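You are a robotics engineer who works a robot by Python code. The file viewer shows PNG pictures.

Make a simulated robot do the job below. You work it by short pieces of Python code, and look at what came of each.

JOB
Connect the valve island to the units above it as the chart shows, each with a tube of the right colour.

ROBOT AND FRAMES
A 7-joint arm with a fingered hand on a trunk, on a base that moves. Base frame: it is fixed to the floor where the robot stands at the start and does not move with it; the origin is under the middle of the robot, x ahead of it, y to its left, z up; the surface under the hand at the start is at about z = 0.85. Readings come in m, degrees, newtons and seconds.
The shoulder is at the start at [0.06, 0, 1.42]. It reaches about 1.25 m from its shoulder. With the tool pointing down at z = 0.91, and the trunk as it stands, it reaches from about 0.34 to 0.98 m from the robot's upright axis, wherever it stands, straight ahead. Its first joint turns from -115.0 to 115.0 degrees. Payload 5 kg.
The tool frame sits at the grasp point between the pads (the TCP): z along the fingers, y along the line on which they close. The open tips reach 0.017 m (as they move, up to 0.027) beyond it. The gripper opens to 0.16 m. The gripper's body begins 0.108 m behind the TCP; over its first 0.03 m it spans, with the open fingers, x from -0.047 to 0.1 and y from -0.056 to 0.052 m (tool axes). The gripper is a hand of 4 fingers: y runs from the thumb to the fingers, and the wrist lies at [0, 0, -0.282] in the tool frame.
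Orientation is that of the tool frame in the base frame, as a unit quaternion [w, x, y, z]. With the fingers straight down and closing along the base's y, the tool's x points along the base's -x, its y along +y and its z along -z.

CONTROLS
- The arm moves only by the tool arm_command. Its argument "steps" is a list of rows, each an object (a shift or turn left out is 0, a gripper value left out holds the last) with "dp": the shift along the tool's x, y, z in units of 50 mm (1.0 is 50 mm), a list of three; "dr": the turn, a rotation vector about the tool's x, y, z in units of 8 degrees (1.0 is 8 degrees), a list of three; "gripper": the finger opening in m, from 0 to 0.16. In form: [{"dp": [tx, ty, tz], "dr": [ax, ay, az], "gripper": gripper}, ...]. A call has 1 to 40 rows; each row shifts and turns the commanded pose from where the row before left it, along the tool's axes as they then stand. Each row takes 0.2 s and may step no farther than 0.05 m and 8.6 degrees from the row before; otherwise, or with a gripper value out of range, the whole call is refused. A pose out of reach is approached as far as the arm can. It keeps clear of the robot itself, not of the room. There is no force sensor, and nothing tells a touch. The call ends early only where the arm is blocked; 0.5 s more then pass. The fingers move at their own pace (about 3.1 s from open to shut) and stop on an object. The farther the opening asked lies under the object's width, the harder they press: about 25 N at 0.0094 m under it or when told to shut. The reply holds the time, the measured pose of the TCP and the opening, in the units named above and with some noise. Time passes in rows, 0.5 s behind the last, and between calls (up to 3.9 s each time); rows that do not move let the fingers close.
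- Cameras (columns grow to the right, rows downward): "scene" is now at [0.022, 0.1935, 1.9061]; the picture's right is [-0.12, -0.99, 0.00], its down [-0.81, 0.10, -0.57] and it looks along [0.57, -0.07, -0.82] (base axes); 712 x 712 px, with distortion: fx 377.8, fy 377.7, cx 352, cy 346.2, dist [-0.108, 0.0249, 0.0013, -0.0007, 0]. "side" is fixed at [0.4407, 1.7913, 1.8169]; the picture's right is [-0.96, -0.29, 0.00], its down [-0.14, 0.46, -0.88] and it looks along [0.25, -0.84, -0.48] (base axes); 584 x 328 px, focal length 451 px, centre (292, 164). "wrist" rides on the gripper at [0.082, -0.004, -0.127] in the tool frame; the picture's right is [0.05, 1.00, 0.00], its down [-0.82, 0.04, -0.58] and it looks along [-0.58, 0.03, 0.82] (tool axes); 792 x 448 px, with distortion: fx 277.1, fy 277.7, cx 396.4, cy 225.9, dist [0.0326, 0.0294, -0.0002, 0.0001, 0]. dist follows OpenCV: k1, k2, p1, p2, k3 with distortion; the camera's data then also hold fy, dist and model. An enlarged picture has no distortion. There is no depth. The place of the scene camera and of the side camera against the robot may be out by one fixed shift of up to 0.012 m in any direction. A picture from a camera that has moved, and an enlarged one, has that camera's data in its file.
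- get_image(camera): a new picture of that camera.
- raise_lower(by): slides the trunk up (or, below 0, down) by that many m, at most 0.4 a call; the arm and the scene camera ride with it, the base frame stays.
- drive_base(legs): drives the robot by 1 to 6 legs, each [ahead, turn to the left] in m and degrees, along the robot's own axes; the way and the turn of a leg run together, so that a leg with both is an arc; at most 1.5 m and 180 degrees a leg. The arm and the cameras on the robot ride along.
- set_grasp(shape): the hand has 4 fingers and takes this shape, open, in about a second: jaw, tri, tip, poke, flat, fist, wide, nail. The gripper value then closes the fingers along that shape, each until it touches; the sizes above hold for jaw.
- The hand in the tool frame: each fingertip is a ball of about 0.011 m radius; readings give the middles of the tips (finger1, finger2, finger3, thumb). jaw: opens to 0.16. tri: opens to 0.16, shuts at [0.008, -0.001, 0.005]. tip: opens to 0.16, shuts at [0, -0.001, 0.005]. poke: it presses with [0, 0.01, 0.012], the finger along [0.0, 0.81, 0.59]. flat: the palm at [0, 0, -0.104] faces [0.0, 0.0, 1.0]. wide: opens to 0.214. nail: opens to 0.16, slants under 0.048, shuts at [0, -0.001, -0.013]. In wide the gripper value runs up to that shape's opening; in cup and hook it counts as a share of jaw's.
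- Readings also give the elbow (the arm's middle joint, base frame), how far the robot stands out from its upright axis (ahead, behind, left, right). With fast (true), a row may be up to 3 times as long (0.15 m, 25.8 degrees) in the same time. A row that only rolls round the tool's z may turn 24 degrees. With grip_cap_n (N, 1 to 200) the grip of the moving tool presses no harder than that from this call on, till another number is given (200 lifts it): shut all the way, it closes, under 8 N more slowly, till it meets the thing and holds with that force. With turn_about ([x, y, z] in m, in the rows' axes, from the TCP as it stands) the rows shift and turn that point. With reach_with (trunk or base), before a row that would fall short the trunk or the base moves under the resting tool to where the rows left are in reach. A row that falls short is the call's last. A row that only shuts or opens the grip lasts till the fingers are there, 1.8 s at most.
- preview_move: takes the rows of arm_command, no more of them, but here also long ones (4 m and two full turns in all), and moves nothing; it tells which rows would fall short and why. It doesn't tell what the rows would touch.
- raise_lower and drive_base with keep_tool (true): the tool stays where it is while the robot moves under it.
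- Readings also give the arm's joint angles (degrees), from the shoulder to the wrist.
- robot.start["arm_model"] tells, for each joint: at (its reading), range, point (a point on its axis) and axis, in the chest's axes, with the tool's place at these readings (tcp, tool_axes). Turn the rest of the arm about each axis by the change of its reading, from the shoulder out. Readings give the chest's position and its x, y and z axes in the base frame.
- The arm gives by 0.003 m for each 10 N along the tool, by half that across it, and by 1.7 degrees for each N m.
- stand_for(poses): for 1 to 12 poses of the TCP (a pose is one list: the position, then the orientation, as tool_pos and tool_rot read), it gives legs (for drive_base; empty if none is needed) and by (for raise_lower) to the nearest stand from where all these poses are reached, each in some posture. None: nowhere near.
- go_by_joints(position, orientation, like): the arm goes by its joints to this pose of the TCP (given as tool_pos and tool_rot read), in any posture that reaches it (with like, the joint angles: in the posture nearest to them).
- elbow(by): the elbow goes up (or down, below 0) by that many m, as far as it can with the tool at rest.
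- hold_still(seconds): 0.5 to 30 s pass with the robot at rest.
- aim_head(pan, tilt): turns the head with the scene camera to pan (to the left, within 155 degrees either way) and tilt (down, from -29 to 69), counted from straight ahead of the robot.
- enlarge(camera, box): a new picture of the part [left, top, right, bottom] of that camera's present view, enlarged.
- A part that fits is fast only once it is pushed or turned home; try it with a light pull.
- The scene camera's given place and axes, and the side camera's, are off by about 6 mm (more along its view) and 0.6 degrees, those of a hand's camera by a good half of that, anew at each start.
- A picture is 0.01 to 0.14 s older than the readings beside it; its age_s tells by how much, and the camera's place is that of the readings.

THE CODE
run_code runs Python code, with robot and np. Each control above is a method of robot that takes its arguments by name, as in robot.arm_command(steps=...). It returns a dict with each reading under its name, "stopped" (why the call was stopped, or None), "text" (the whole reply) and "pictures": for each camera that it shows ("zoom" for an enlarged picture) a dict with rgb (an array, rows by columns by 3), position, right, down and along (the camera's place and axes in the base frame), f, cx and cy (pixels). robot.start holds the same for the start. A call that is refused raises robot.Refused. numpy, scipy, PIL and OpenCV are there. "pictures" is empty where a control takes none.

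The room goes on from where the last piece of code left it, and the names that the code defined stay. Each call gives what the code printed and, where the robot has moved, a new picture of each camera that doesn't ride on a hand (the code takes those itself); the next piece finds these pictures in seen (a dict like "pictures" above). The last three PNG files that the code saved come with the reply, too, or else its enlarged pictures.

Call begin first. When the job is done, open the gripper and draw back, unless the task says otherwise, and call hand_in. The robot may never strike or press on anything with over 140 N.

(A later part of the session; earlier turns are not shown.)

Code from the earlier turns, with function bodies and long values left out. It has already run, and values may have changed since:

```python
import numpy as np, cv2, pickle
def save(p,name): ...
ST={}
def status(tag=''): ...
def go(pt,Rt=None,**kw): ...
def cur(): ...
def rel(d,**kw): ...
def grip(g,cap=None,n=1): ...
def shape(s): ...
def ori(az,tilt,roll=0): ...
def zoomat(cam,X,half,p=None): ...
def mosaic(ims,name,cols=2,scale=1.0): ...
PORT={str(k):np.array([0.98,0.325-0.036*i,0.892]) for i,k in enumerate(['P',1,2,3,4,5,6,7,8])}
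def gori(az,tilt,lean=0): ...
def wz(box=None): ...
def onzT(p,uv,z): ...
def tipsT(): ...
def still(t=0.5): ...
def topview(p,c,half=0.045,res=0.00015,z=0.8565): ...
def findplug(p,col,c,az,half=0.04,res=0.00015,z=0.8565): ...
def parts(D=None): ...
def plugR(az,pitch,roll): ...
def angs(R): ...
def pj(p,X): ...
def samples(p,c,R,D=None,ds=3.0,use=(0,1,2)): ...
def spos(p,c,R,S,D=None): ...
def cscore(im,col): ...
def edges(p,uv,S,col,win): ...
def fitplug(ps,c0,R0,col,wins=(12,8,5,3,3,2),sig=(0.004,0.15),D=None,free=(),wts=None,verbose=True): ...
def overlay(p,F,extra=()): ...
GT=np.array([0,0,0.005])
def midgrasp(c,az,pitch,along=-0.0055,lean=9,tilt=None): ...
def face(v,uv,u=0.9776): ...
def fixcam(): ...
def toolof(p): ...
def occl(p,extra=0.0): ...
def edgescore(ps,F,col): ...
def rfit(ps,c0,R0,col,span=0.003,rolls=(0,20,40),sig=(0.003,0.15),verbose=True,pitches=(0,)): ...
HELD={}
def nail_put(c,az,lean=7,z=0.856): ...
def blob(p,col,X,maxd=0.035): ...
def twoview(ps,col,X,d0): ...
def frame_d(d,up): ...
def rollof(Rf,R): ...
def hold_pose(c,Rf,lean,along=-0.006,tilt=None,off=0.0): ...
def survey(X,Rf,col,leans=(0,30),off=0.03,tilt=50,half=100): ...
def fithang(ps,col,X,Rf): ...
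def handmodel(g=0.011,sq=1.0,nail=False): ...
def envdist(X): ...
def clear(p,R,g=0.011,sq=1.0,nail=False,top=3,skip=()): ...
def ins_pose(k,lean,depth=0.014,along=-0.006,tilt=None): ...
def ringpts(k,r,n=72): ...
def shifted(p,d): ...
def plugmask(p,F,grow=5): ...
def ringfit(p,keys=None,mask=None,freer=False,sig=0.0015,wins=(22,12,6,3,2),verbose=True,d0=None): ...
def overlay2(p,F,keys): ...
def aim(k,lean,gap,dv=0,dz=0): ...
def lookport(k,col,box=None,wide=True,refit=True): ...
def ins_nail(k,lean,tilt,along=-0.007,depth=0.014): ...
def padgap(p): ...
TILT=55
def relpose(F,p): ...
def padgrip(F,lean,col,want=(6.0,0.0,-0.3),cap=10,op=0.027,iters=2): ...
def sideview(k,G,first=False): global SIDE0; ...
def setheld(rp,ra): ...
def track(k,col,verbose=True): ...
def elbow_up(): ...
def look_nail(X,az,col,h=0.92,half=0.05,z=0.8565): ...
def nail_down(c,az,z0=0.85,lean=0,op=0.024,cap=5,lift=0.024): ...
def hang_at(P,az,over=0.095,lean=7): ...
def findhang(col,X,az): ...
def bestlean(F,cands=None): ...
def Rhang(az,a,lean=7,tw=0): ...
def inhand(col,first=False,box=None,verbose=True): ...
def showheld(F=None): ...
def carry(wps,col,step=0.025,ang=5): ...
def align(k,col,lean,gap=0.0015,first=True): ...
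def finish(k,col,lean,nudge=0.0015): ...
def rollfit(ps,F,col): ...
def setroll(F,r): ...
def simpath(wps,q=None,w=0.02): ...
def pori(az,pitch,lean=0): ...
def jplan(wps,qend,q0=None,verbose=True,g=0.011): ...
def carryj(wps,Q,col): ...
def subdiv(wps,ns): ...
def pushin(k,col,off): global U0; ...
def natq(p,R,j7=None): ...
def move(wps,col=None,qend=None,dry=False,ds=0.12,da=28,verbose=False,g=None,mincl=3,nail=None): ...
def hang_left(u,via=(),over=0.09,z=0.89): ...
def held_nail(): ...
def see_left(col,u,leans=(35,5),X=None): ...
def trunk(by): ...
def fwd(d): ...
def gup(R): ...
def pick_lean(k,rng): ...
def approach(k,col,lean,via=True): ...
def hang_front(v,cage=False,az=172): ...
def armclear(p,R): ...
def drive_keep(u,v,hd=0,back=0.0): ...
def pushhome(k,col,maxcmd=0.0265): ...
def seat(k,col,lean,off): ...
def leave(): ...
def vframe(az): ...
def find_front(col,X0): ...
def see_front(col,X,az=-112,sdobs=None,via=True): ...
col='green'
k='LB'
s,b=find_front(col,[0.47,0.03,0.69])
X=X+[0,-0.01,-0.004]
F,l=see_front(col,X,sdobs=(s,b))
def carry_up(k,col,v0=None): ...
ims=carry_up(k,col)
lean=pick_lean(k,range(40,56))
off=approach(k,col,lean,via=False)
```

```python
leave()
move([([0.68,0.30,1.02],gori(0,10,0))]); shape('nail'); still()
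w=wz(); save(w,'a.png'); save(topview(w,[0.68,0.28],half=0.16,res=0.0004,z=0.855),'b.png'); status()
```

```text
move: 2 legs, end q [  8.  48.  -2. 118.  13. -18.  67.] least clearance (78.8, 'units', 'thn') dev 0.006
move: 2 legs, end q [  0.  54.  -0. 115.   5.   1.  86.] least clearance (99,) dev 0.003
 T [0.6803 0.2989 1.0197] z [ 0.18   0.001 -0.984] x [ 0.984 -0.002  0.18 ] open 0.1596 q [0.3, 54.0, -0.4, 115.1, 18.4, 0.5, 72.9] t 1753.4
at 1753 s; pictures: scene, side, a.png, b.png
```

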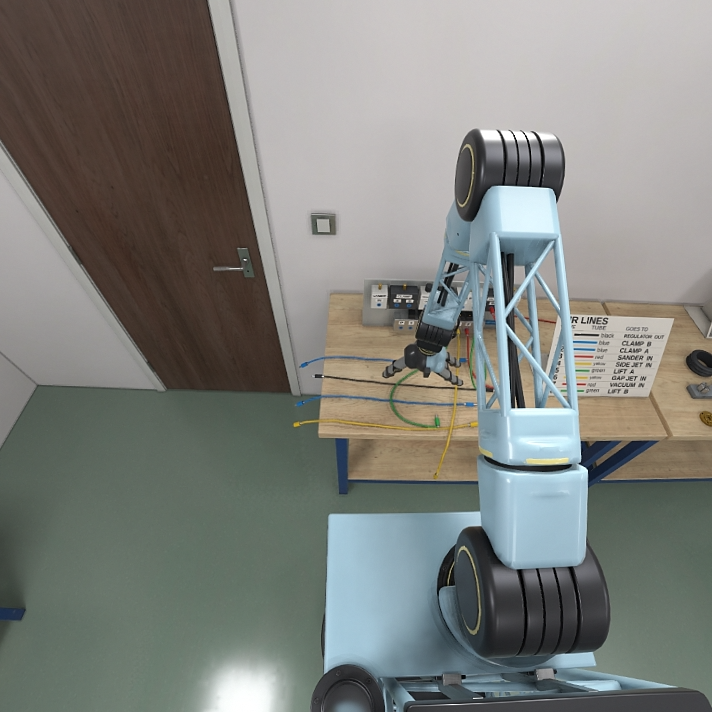

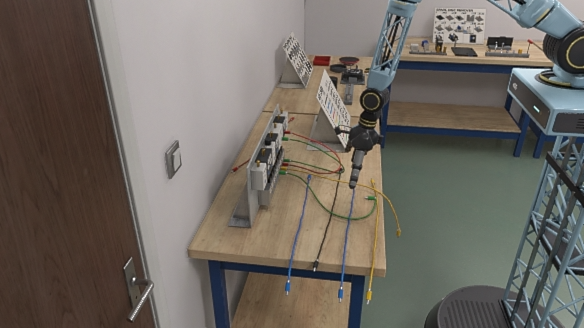

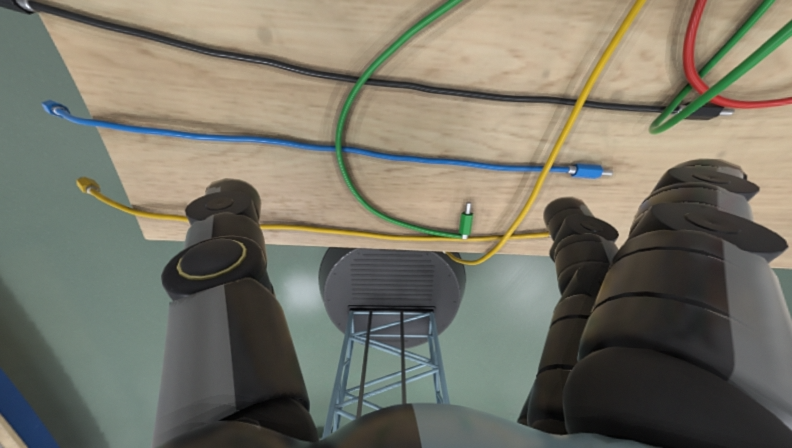

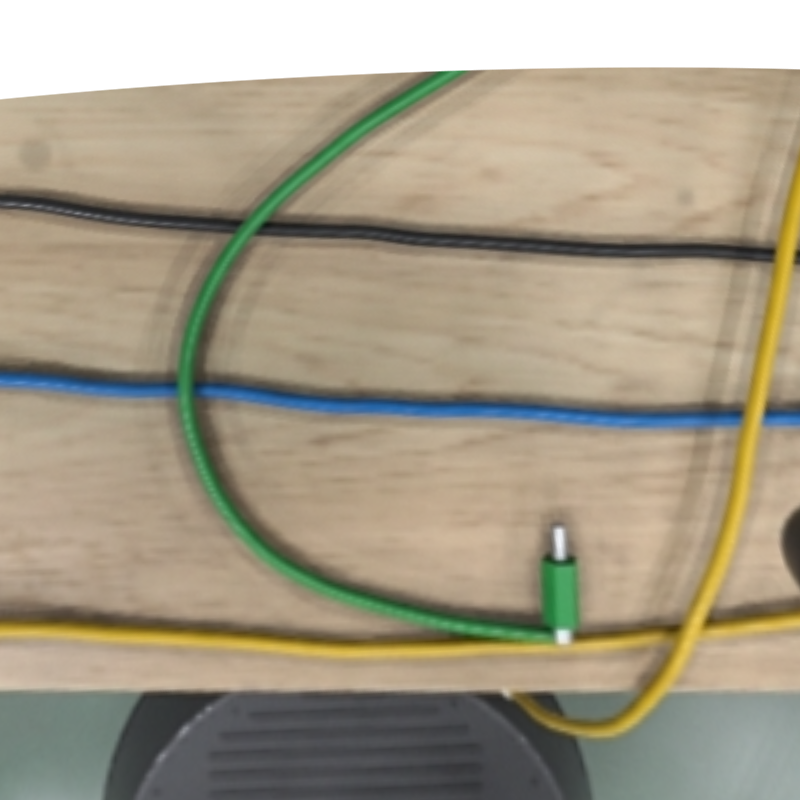

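```python
move([([0.62,0.25,0.99],gori(90,0,0)),([0.602,0.216,0.95],gori(178,0,0))],g=0.16,da=35)
c,az,tv=look_nail([0.602,0.216],180,'green'); save(tv,'b.png')
assert np.linalg.norm(c-[0.602,0.216])<0.008
a=nail_down(c+[0.001,0],az,lift=0.04); save(a,'c.png'); status(); assert held_nail()
```

```text
move: 6 legs, end q [ 10.  61.   1. 115.  -6.   4. -90.] least clearance (99,) dev 0.001
plug green [0.6053 0.2152] az 181.7 L,W 0.0281 0.0145
nail hold: opening 0.0042 tips apart 29.0
 T [0.6055 0.2163 0.8894] z [ 0.004 -0.002 -1.   ] x [-0.999 -0.034 -0.004] open 0.0042 q [9.8, 67.9, 0.5, 110.1, -16.8, 1.9, -83.2] t 1771.7
at 1772 s; pictures: scene, side, b.png, c.png
```

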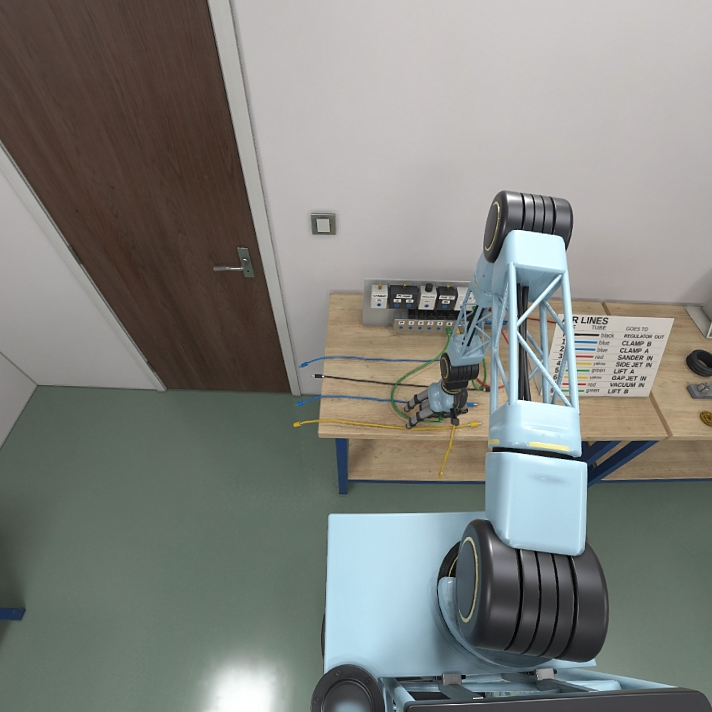

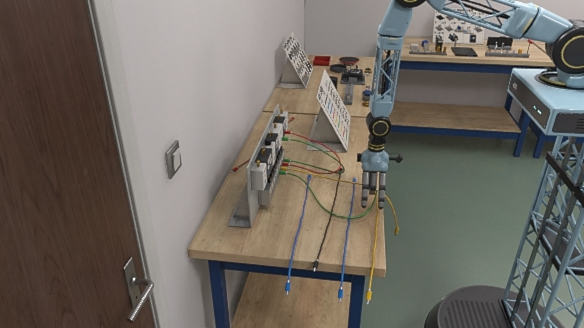

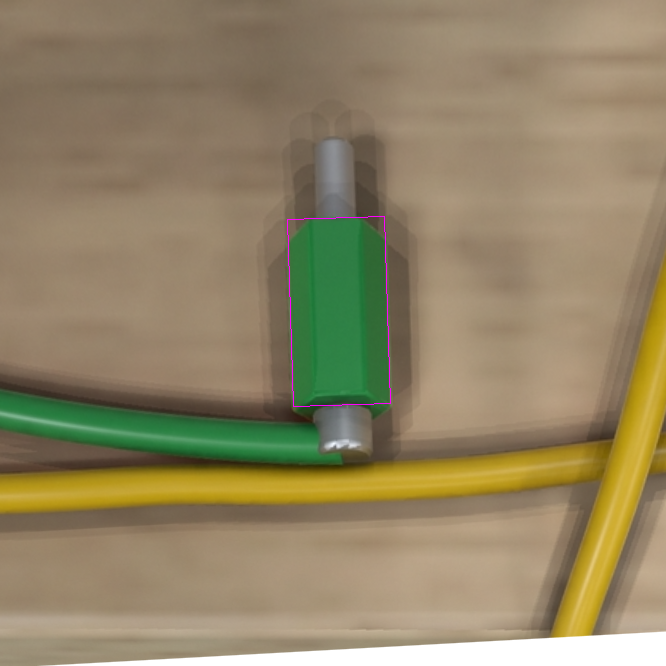

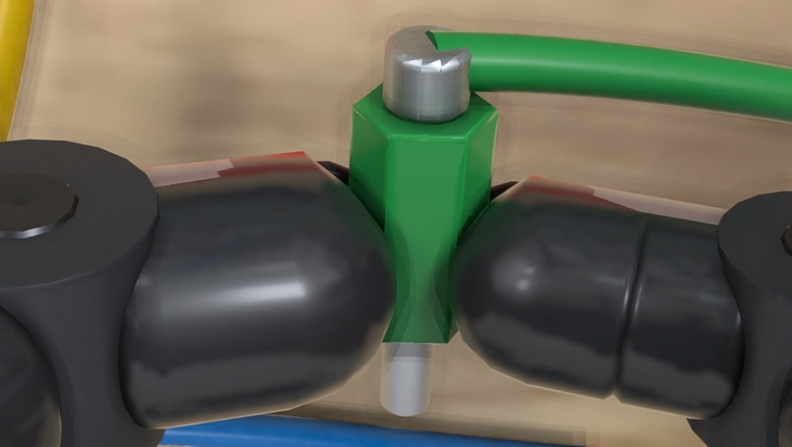

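```python
rel([0,0,0.06],step=0.015)
move([([0.52,0.14,0.99],gori(160,0,0)),([0.43,0.06,0.95],gori(140,0,0)),([0.415,0.04,0.88],gori(135,0,0))],ds=0.07); a=wz()
go([0.425,0.04,0.84],None,step=0.012); grip(0.012); grip(0.04); rel([-0.01,0,0.13],step=0.015); still(2.0)
mosaic([a,wz()],'a.png',cols=1); save(zoomat('side',[0.68,0.15,0.85],80),'b.png'); status()
```

```text
move: 6 legs, end q [ 37.  69.  -1. 123.  -3. -12. -77.] least clearance (49.6, 'top', 'f3') dev 0.001
 T [0.4165 0.0408 0.9689] z [-0.002  0.001 -1.   ] x [-0.709  0.706  0.002] open 0.0374 q [36.3, 56.6, -1.2, 130.6, -8.1, -7.2, -72.4] t 1794.3
at 1795 s; pictures: scene, side, a.png, b.png
```

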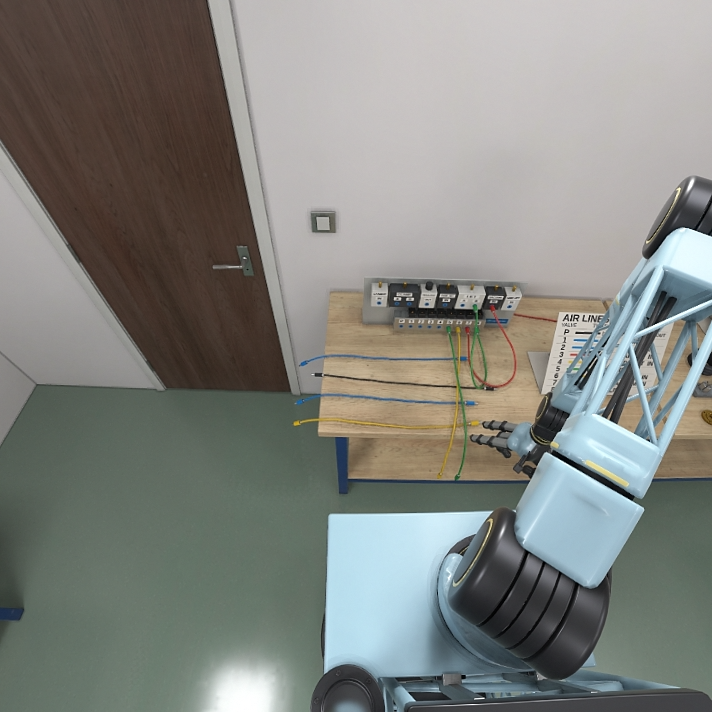

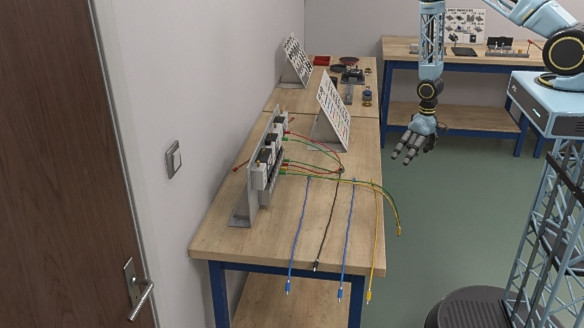

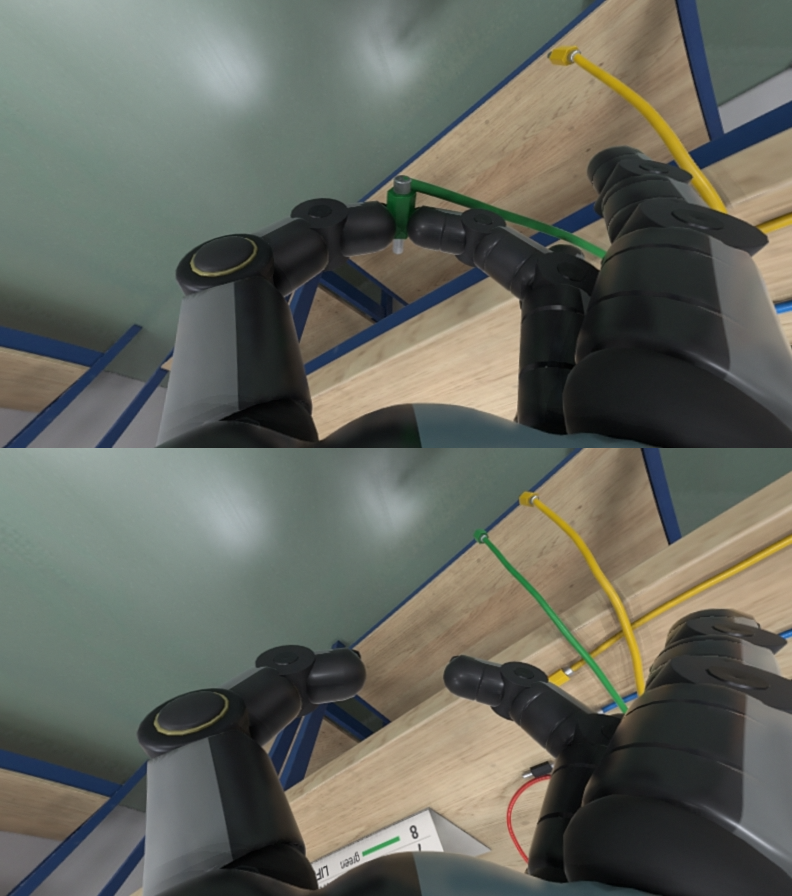

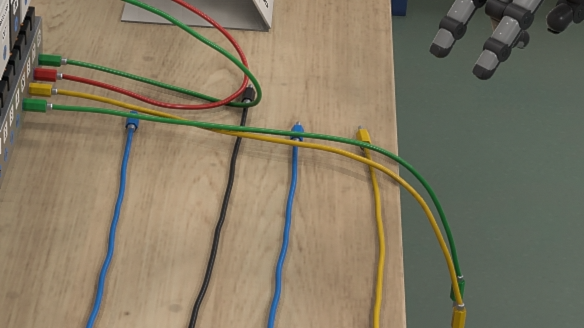

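```python
col='yellow'; k='4'
move([([0.50,0.30,1.05],gori(110,5,0)),([0.58,0.62,1.0],gori(90,5,15))],g=0.04,ds=0.2); shape('tip'); grip(0.075)
F,ps=see_left(col,0.605,leans=(55,25)); l,cl=bestlean(F); status()
```

```text
move: 4 legs, end q [-37.  55.  -4. 118.   9.  -8.  28.] least clearance (99,) dev 0.010
move: 2 legs, end q [-40.  69.  -2. 103.   3.  -8.  26.] least clearance (87.8, 'top', 'thn') dev 0.002
first guess [0.612  0.6783 0.7986]
twoview c [0.6089 0.6821 0.806 ] [0.0006, 0.0006] d [ 0.073   0.7692 -0.6348]
hang c [0.6085 0.6811 0.8072] az,pitch [ 83.8 -40.4] roll 4.9 n 394 267 [(5, 0.25), (5, 0.25), (6, 0.24), (6, 0.25)]
roll by inner edges 9.0 (outline 5) peak/median 20.6
lean (21.0, 0, (34.6, 'top', 'thp'))
 T [0.5992 0.6914 0.8275] z [ 0.276  0.167 -0.946] x [-0.293  0.952  0.083] open 0.0746 q [-39.3, 76.5, -3.1, 99.4, -0.1, -14.5, 24.3] t 1816.9
at 1817 s; pictures: scene, side, a.png
```

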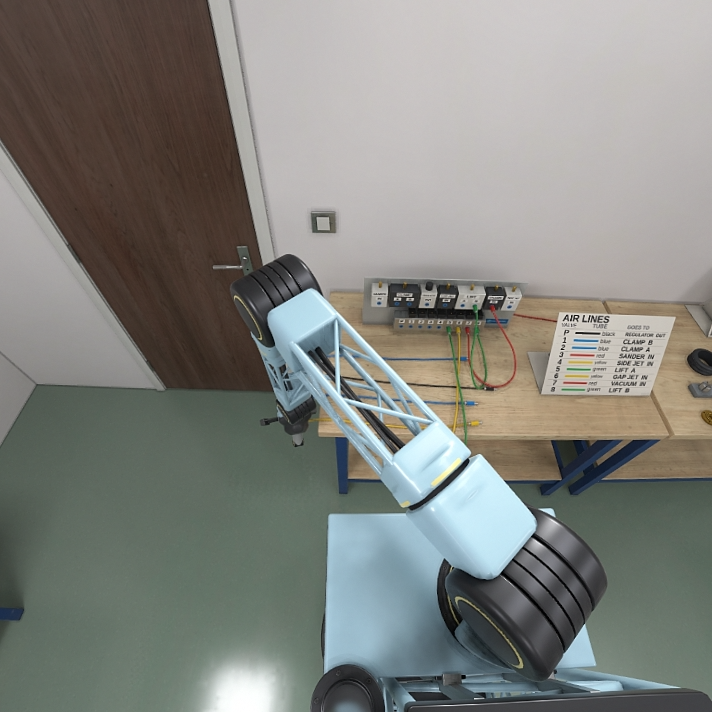

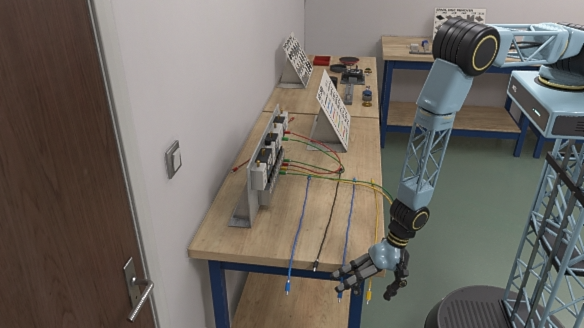

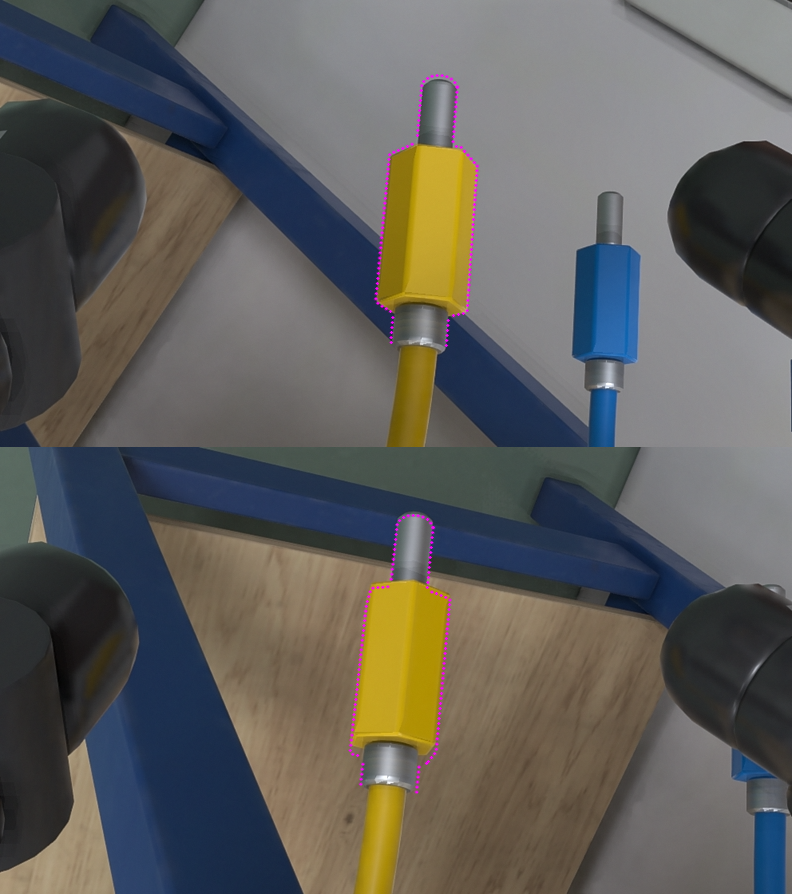

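```python
ims=padgrip(F,l,col,cap=18); status()
rp=ori(0,TILT,0)@(HELD['c']-GT)*1000; assert abs(rp[2])<2 and ST['r']['opening']>0.006
rel([0,0.02,0.08],step=0.015)
ims+=move([([0.66,0.84,0.93],pori(85,-10,30)),([0.80,0.95,0.96],pori(70,0,35))],col); s1=zoomat('side',[0.70,0.45,0.88],120)
ims+=move([([0.97,0.72,1.0],pori(42,0,38))],col); s2=zoomat('side',[0.70,0.45,0.88],120)
mosaic(ims,'a.png',scale=0.5); status(); mosaic([s1,s2],'b.png',cols=1)
```

```text
open pinch: plug at [ 8.9 -0.8 -1.5] [ -0.1  -0.5 -28.2] two-view [ 7.3 -0.1  2. ] score 0.29
open pinch: plug at [ 5.8  0.4 -1.9] [ -0.1  -0.3 -28.8] two-view [3.9 0.3 0.1] score 0.3
open pinch: plug at [ 6.4  0.  -0.3] [ -0.1  -0.1 -28.4] two-view [ 5.1 -0.4  2.5] score 0.3
held (along,left,up) [5.6 1.3 0.6] yaw,pitch,roll [  2.2  -1.2 -25.9] open 0.01 sc 0.27 174/193
 T [0.6086 0.6761 0.8135] z [ 0.264  0.254 -0.931] x [-0.229  0.954  0.195] open 0.01 q [-29.8, 78.4, 3.1, 99.3, -5.0, -18.8, 24.7] t 1825.5
move: 4 legs, end q [-41.  83.  -4.  71. -12. -38.  59.] least clearance (89.2, 'top', 'thp') dev 0.006
held (along,left,up) [5.6 1.1 0.6] yaw,pitch,roll [  2.2   0.2 -26.5] open 0.01 sc 0.27 152/170
held (along,left,up) [5.3 1.2 1. ] yaw,pitch,roll [  2.1  -0.3 -26. ] open 0.01 sc 0.32 184/195
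move: 3 legs, end q [-29.  81.  -4.  72.  14. -36.  43.] least clearance (99,) dev 0.002
held (along,left,up) [ 6.1  1.1 -0.5] yaw,pitch,roll [  2.    0.9 -28. ] open 0.01 sc 0.26 143/179
 T [0.9687 0.7204 1.0005] z [ 0.841  0.292 -0.455] x [0.087 0.757 0.647] open 0.01 q [-28.7, 81.1, -4.2, 72.0, 12.8, -35.7, 44.8] t 1838.1
at 1839 s; pictures: scene, side, a.png, b.png
```

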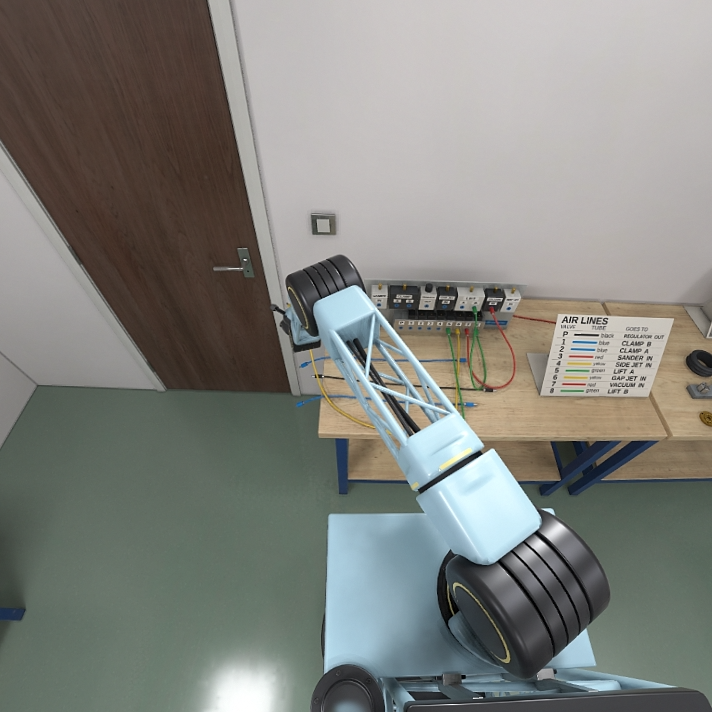

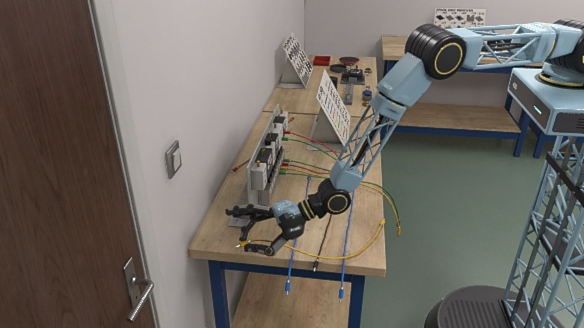

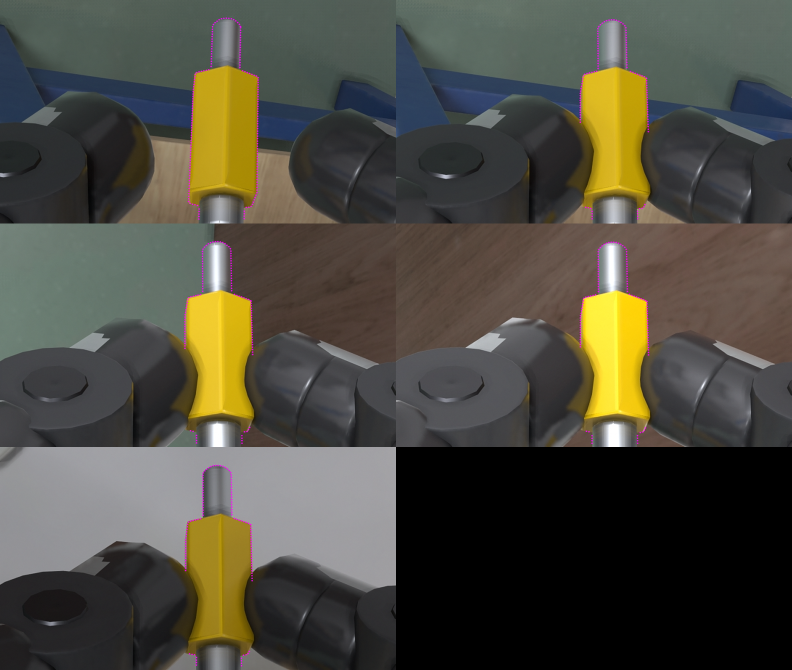

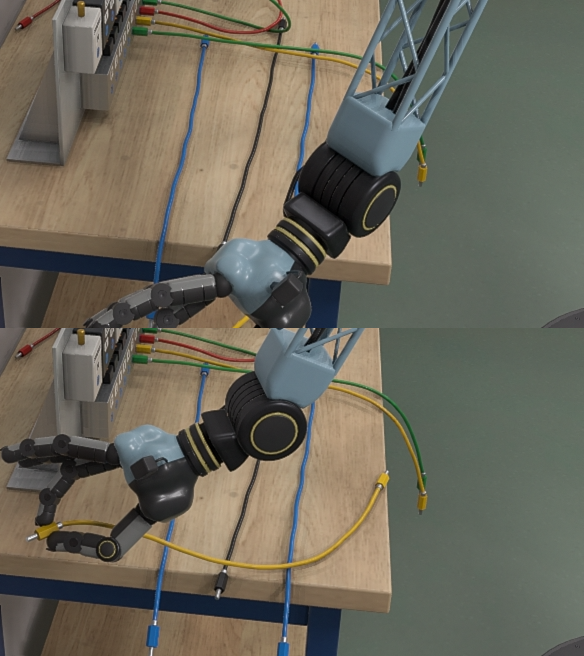

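```python
ims=move([([0.86,0.60,1.0],pori(25,0,38))],col); s1=zoomat('side',[0.68,0.35,0.85],110)
ims+=move([([0.85,0.33,1.02],pori(0,0,40))],col); s2=zoomat('side',[0.68,0.35,0.85],110); mosaic([s1,s2],'b.png',cols=1)
lean=pick_lean(k,range(36,52)); off=approach(k,col,lean)
```

```text
move: 2 legs, end q [-25.  75.   3.  95.  30. -55.  38.] least clearance (99,) dev 0.002
held (along,left,up) [ 6.1  1.1 -0.5] yaw,pitch,roll [  2.3   1.5 -28.4] open 0.01 sc 0.27 183/199
move: 3 legs, end q [-10.  71.   4. 104.  40. -62.  38.] least clearance (73.3, 'units', 'f1') dev 0.002
held (along,left,up) [ 6.3  0.7 -0.8] yaw,pitch,roll [  3.1   3.1 -29.4] open 0.0099 sc 0.24 162/188
lean 40 [(2.6, 'island', 'thn'), (5.0, 'plug5', 'f2n'), (9.1, 'sol', 'f1'), (9.6, 'units', 'f1')]
move: 2 legs, end q [ -2.  80.   3.  94.  35. -60.  38.] least clearance (53.0, 'top', 'thp') dev 0.001
held (along,left,up) [ 6.5  0.8 -1.2] yaw,pitch,roll [ 3.2  3.3 29.8] open 0.0099 sc 0.24 171/192
held (along,left,up) [ 6.5  0.7 -1.2] yaw,pitch,roll [  3.3   2.9 -29.8] open 0.0099 sc 0.24 161/178
spare [0.0294, 0.0947, 0.0039] [-0.0295, 0.0945, 0.0044] [(2.7, 'island', 'thn'), (5.4, 'plug5', 'f2n'), (9.4, 'units', 'f1'), (9.7, 'sol', 'f1')]
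held (along,left,up) [ 6.3  0.7 -0.9] yaw,pitch,roll [ 3.6  5.6 29.7] open 0.0099 sc 0.21 117/151
rings ['2', '3', '4'] shift mm [ 0.51  1.03 -0.8 ] n 205 inl 205 rms 0.42 
rings ['4'] shift mm [ 1.09  0.4  -1.48] n 62 inl 62 rms 0.41 
tip - port (u,v,z) mm [-6.34  0.21  0.76] az,pitch [2.  1.8] t 1859.1
held (along,left,up) [ 6.4  0.7 -1. ] yaw,pitch,roll [  3.4   3.4 -29.6] open 0.0099 sc 0.26 137/153
rings ['2', '3', '4'] shift mm [-0.66 -0.3  -0.97] n 203 inl 202 rms 0.45 
rings ['3', '4'] shift mm [-0.55 -0.31 -0.98] n 74 inl 64 rms 0.54 
tip - port (u,v,z) mm [-1.77 -0.37 -0.57] az,pitch [0.5 0.3] t 1860.3
held (along,left,up) [ 6.4  0.7 -1. ] yaw,pitch,roll [  3.4   3.3 -29.6] open 0.0099 sc 0.26 138/152
rings ['2', '3', '4'] shift mm [-0.64 -0.3  -0.97] n 203 inl 202 rms 0.43 
rings ['3', '4'] shift mm [-0.56 -0.28 -0.95] n 74 inl 63 rms 0.52 
tip - port (u,v,z) mm [-1.73 -0.4  -0.59] az,pitch [0.4 0.3] t 1861.1
held (along,left,up) [ 6.3  0.7 -1. ] yaw,pitch,roll [  3.4   3.3 -29.6] open 0.0099 sc 0.26 143/155
rings ['2', '3', '4'] shift mm [-0.34  0.67 -0.85] n 202 inl 198 rms 0.46 
rings ['3', '4'] shift mm [-0.34  0.76 -0.83] n 79 inl 61 rms 0.47 
tip - port (u,v,z) mm [-1.71 -0.26  0.26] az,pitch [0.4 0.3] t 1862.0
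 T [0.9401 0.1771 0.8986] z [ 0.787 -0.432 -0.441] x [0.615 0.481 0.625] open 0.0099 q [1.6, 86.6, 1.0, 80.4, 33.4, -53.2, 35.3] t 1862.0
rings ['1', '2', '3', '4', 'SAN', 'CA'] shift mm [-5.04 -0.29 -0.81] n 415 inl 269 rms 0.68
at 1862 s; pictures: scene, side, b.png, a.png
```

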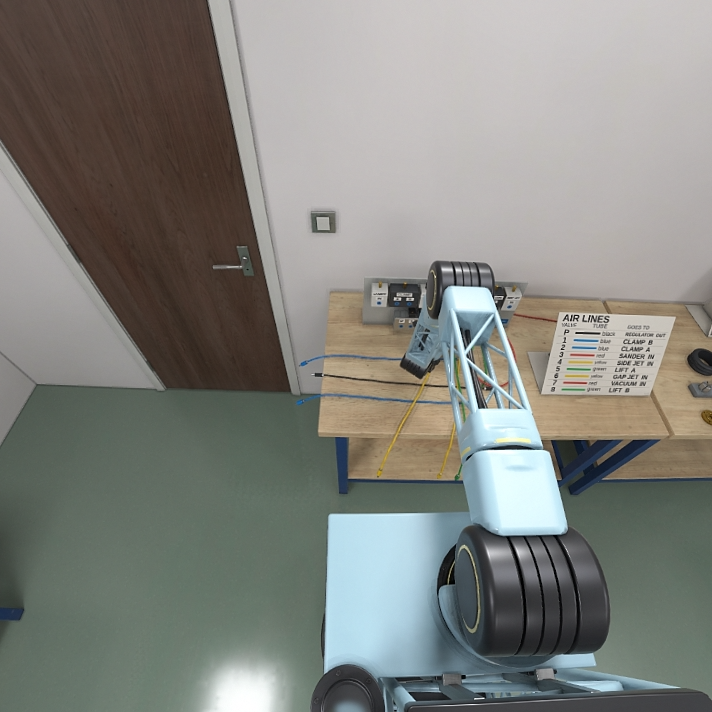

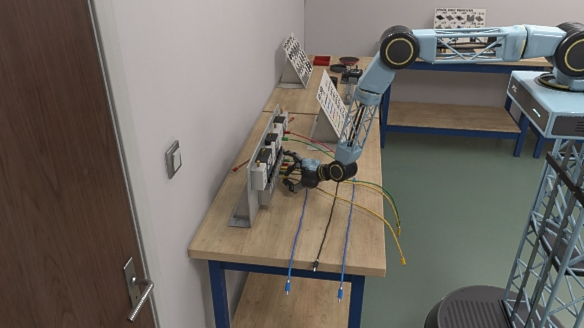

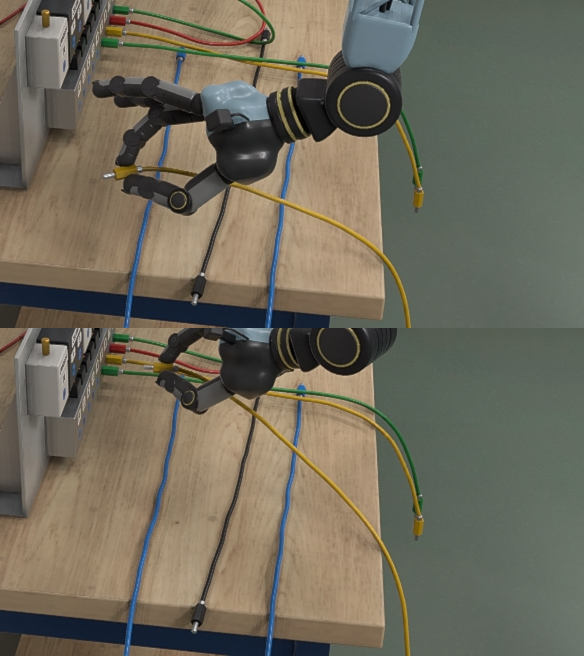

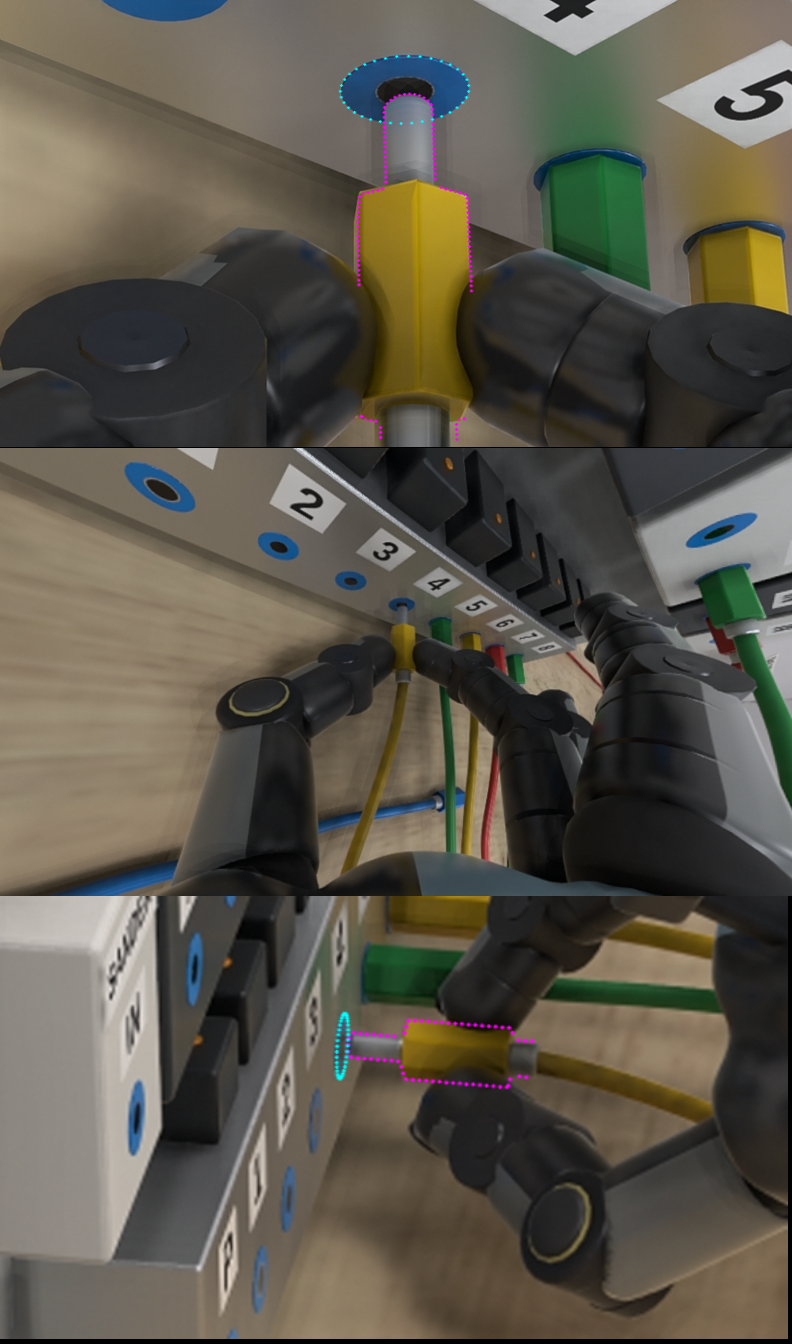

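```python
seat(k,col,lean,off)
```

```text
depth 3.3 tip v,z [0.  0.6] centre v,z [0.3 0.3] az,pitch [-0.5  0.8] slip [-0.2  0.3 -0.1] hand u -33.7 cmd u -32.2 sc 0.27 open 0.0099
depth 6.5 tip v,z [0.3 1. ] centre v,z [0.3 0.1] az,pitch [0.1 1.9] slip [-0.3  0.2 -0. ] hand u -30.3 cmd u -27.7 sc 0.33 open 0.01
depth 8.2 tip v,z [0.2 1. ] centre v,z [ 0.  -0.3] az,pitch [0.7 2.7] slip [-0.5  0.3  0.3] hand u -28.4 cmd u -24.7 sc 0.33 open 0.0096
depth 9.4 tip v,z [0.3 1. ] centre v,z [ 0.2 -0.1] az,pitch [0.4 2.2] slip [-1.   0.6  0.7] hand u -26.7 cmd u -21.7 sc 0.34 open 0.0098
depth 9.7 tip v,z [0.6 1.3] centre v,z [0.3 0.1] az,pitch [0.8 2.5] slip [-1.1  0.7  0.7] hand u -26.3 cmd u -19.7 sc 0.34 open 0.0098
depth 13.6 tip v,z [0.3 1.1] centre v,z [-0.1  0.2] az,pitch [0.9 1.9] slip [-0.9  0.5  0.3] hand u -22.7 cmd u -17.7 sc 0.36 open 0.0098
depth 14.2 tip v,z [-0.   0.8] centre v,z [-0.4 -0.5] az,pitch [0.9 2.7] slip [-0.9  0.2  0.1] hand u -21.9 cmd u -15.7 sc 0.37 open 0.0098
depth 14.3 tip v,z [0.1 0.8] centre v,z [-0.3 -0.4] az,pitch [1.1 2.6] slip [-1.1  0.2  0.2] hand u -21.7 cmd u -13.7 sc 0.36 open 0.0099
cmd depth 21.5
depth 14.2 tip v,z [-0.1  0.5] centre v,z [-0.2 -0.1] az,pitch [0.4 1.3] slip [ 0.1  0.4 -0.3] hand u -23.1 cmd u -24.9 sc 0.36 open 0.0094
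{'8': 'green', '7': 'red', 'VAC': 'red', '6': 'yellow', '5': 'green', 'LB': 'green', '4': 'yellow'}
at 1876 s; pictures: scene, side, b.png, a.png
```

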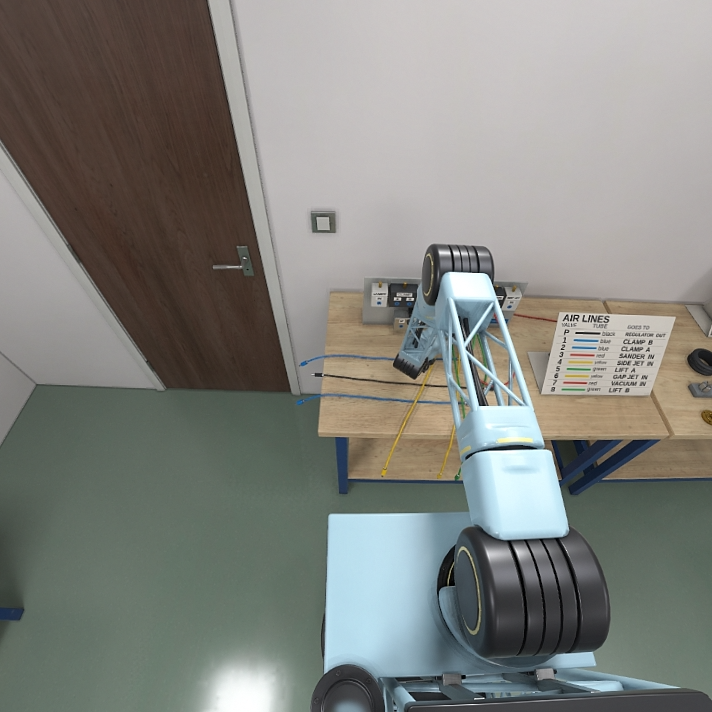

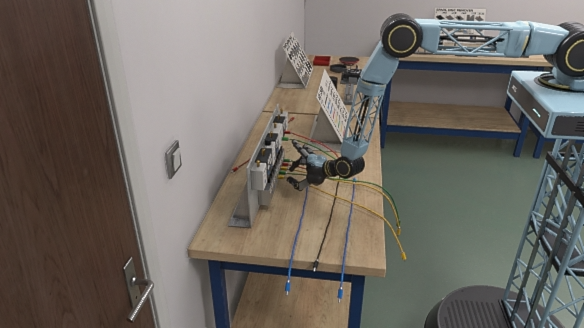

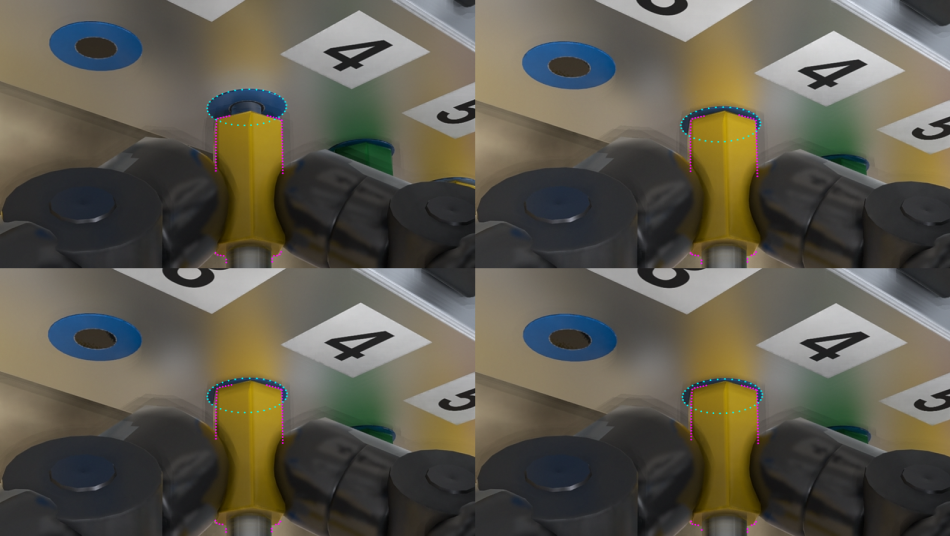

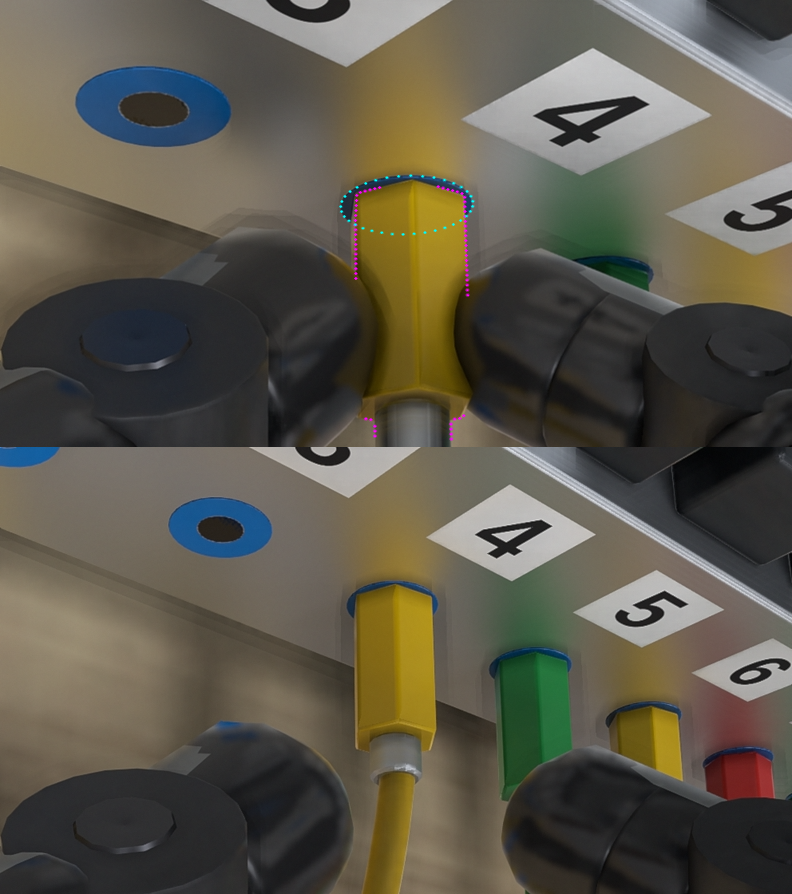

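```python
leave(); col='green'; k='LA'
X0=np.array([0.47,0.125,0.69]); sc=zoomat('scene',X0,70); b2=blob(sc,col,X0,0.08); print(b2)
if b2 is not None: X0=onzT(sc,b2[0],0.69); print(X0)
X=np.array([0.47,X0[1],0.69])
F,l=see_front(col,X); status()
```

```text
move: 2 legs, end q [ -7.  48.  -6. 118.  25. -17.  67.] least clearance (81.7, 'units', 'f2n') dev 0.008
(array([318.5305, 339.6739]), array([-0.4347,  0.9006]))
[0.4711 0.1438 0.69  ]
move: 5 legs, end q [ 71.  79.  16. 108.  33.  24. 105.] least clearance (56.5, 'top', 'thp') dev 0.011
first guess (one view) [0.4796 0.1376 0.6821]
twoview c [0.4755 0.1296 0.6842] [0.0001, 0.0001] d [-0.0021 -0.0043 -1.    ]
hang c [0.4756 0.1295 0.685 ] az,pitch [-100.4  -89.6] roll -13.3 n 404 381 [(-13, 0.34), (-24, 0.31), (-24, 0.31), (-13, 0.34)]
roll by inner edges -13.0 (outline -13) peak/median 16.0
lean -17.0 [(68.9, 'top', 'palm'), (73.0, 'apron', 'thp')]
 T [0.4599 0.1106 0.6931] z [ 0.376  0.524 -0.764] x [-0.447 -0.62  -0.645] open 0.074 q [77.2, 102.9, 22.3, 94.7, 42.8, 12.0, 96.1] t 1898.2
at 1898 s; pictures: scene, side, a.png
```

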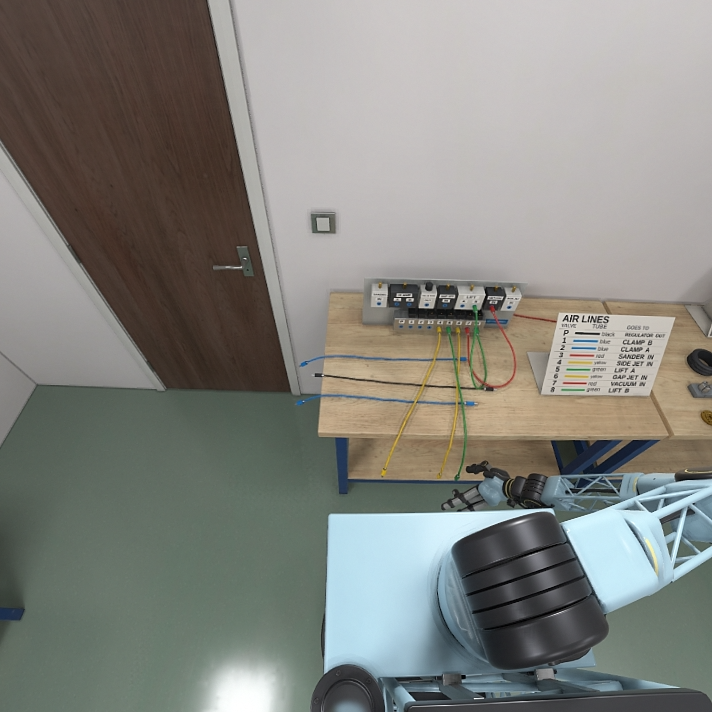

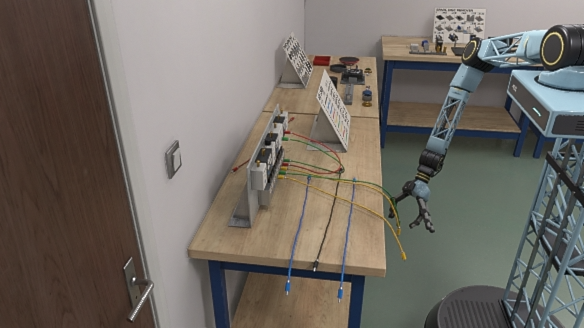

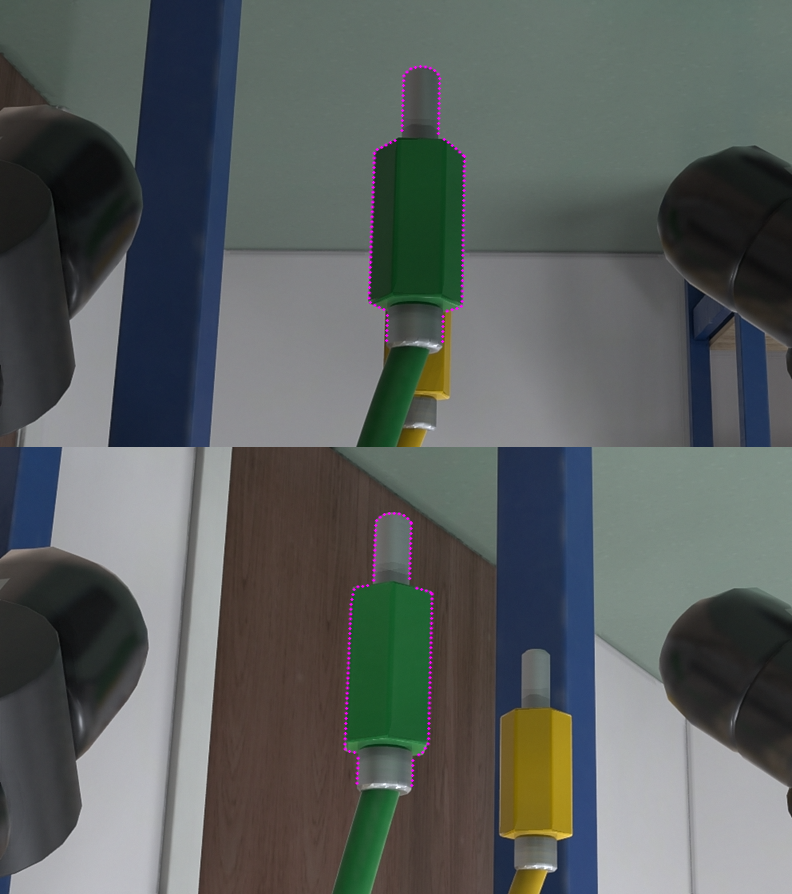

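```python
ims=padgrip(F,l,col,cap=14)
rp=ori(0,TILT,0)@(HELD['c']-GT)*1000; assert abs(rp[2])<2 and ST['r']['opening']>0.006
ims+=carry_up(k,col); mosaic(ims,'b.png',scale=0.4)
lean=pick_lean(k,range(42,56)); off=approach(k,col,lean,via=False)
```

```text
open pinch: plug at [6.5 1.2 1.6] [  0.2  -0.8 -29.2] two-view [ 6.7 -0.1  0. ] score 0.3
open pinch: plug at [ 6.4 -0.6 -0.6] [  0.   -0.6 -29.7] two-view [ 5.8 -0.2 -3.3] score 0.31
held (along,left,up) [ 6.3  1.3 -0.6] yaw,pitch,roll [  2.8   0.6 -29.3] open 0.0108 sc 0.23 138/163
move: 8 legs, end q [  9.  65.   4. 114.  33. -63.  46.] least clearance (26.5, 'top', 'thp') dev 0.005
held (along,left,up) [ 6.6  1.2 -0.6] yaw,pitch,roll [  3.1   0.9 -29. ] open 0.0108 sc 0.25 160/197
held (along,left,up) [ 6.8  1.2 -0.9] yaw,pitch,roll [  3.    3.4 -28.7] open 0.0108 sc 0.28 168/200
held (along,left,up) [ 6.9  1.2 -1. ] yaw,pitch,roll [  2.7   3.2 -28.9] open 0.0108 sc 0.30 167/201
held (along,left,up) [ 6.9  1.2 -0.9] yaw,pitch,roll [  2.8   2.5 -28.8] open 0.0108 sc 0.28 165/200
lean 42 [(3.5, 'units', 'thn'), (12.8, 'plugLB', 'f2n'), (15.4, 'brass', 'f1'), (34.9, 'sol', 'thn')]
held (along,left,up) [ 6.7  1.2 -0.5] yaw,pitch,roll [ 3.2  2.1 29.9] open 0.0108 sc 0.30 179/199
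spare [0.0298, 0.0938, 0.0043] [-0.0301, 0.0945, 0.0048] [(3.1, 'units', 'thn'), (12.4, 'plugLB', 'f2n'), (15.9, 'brass', 'f1'), (34.4, 'sol', 'thn')]
held (along,left,up) [6.3 1.3 0.5] yaw,pitch,roll [  3.1   1.1 -26.5] open 0.0108 sc 0.28 148/167
rings ['GAP', 'LA', 'SIDE'] shift mm [-0.53  0.43  0.26] n 212 inl 212 rms 0.5 
rings ['LA'] shift mm [ 0.14 -0.24 -0.41] n 72 inl 72 rms 0.42 
tip - port (u,v,z) mm [-7.38 -0.12 -0.67] az,pitch [-0.7 -1. ] t 1920.8
held (along,left,up) [ 7.   1.4 -0.9] yaw,pitch,roll [  4.4   3.2 -23.5] open 0.0096 sc 0.28 157/162
rings ['GAP', 'LA', 'SIDE'] shift mm [-0.07  0.68  0.51] n 186 inl 181 rms 0.55 
rings ['LA'] shift mm [ 0.51  0.06 -0.1 ] n 60 inl 60 rms 0.42 
tip - port (u,v,z) mm [-0.34  0.23 -0.41] az,pitch [ 1.6 -0.3] t 1922.1
held (along,left,up) [ 6.9  1.4 -0.6] yaw,pitch,roll [  4.4   2.1 -23.6] open 0.0096 sc 0.28 154/164
rings ['GAP', 'LA', 'SIDE'] shift mm [-0.86  0.72 -0.67] n 188 inl 153 rms 0.49 
rings ['LA'] shift mm [-0.1  -0.05 -1.53] n 60 inl 60 rms 0.34 
tip - port (u,v,z) mm [-1.47  0.25 -0.48] az,pitch [ 1. -1.] t 1923.1
held (along,left,up) [ 6.9  1.4 -0.6] yaw,pitch,roll [  4.4   2.  -23.6] open 0.0096 sc 0.27 149/162
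rings ['GAP', 'LA', 'SIDE'] shift mm [-0.88  0.73 -0.62] n 189 inl 158 rms 0.5 
rings ['LA'] shift mm [-0.18  0.03 -1.41] n 60 inl 60 rms 0.36 
tip - port (u,v,z) mm [-1.48  0.23 -0.57] az,pitch [ 1.  -1.1] t 1923.9
held (along,left,up) [ 6.8  1.4 -0.7] yaw,pitch,roll [  4.1   2.8 -23.7] open 0.0099 sc 0.28 148/162
rings ['GAP', 'LA', 'SIDE'] shift mm [0.4  0.09 0.2 ] n 190 inl 185 rms 0.59 
rings ['LA'] shift mm [ 1.09 -0.57 -0.49] n 60 inl 60 rms 0.39 
tip - port (u,v,z) mm [-2.31  0.29  0.34] az,pitch [ 1.2 -0.4] t 1925.0
 T [0.9389 0.1139 1.0191] z [ 0.793 -0.439 -0.423] x [0.607 0.508 0.611] open 0.0099 q [6.2, 73.4, -0.1, 92.3, 28.1, -52.2, 35.2] t 1925.0
rings ['REG', 'GAP', 'LA'] shift mm [-5.76  1.27 -0.05] n 192 inl 126 rms 0.67
at 1925 s; pictures: scene, side, b.png, a.png
```

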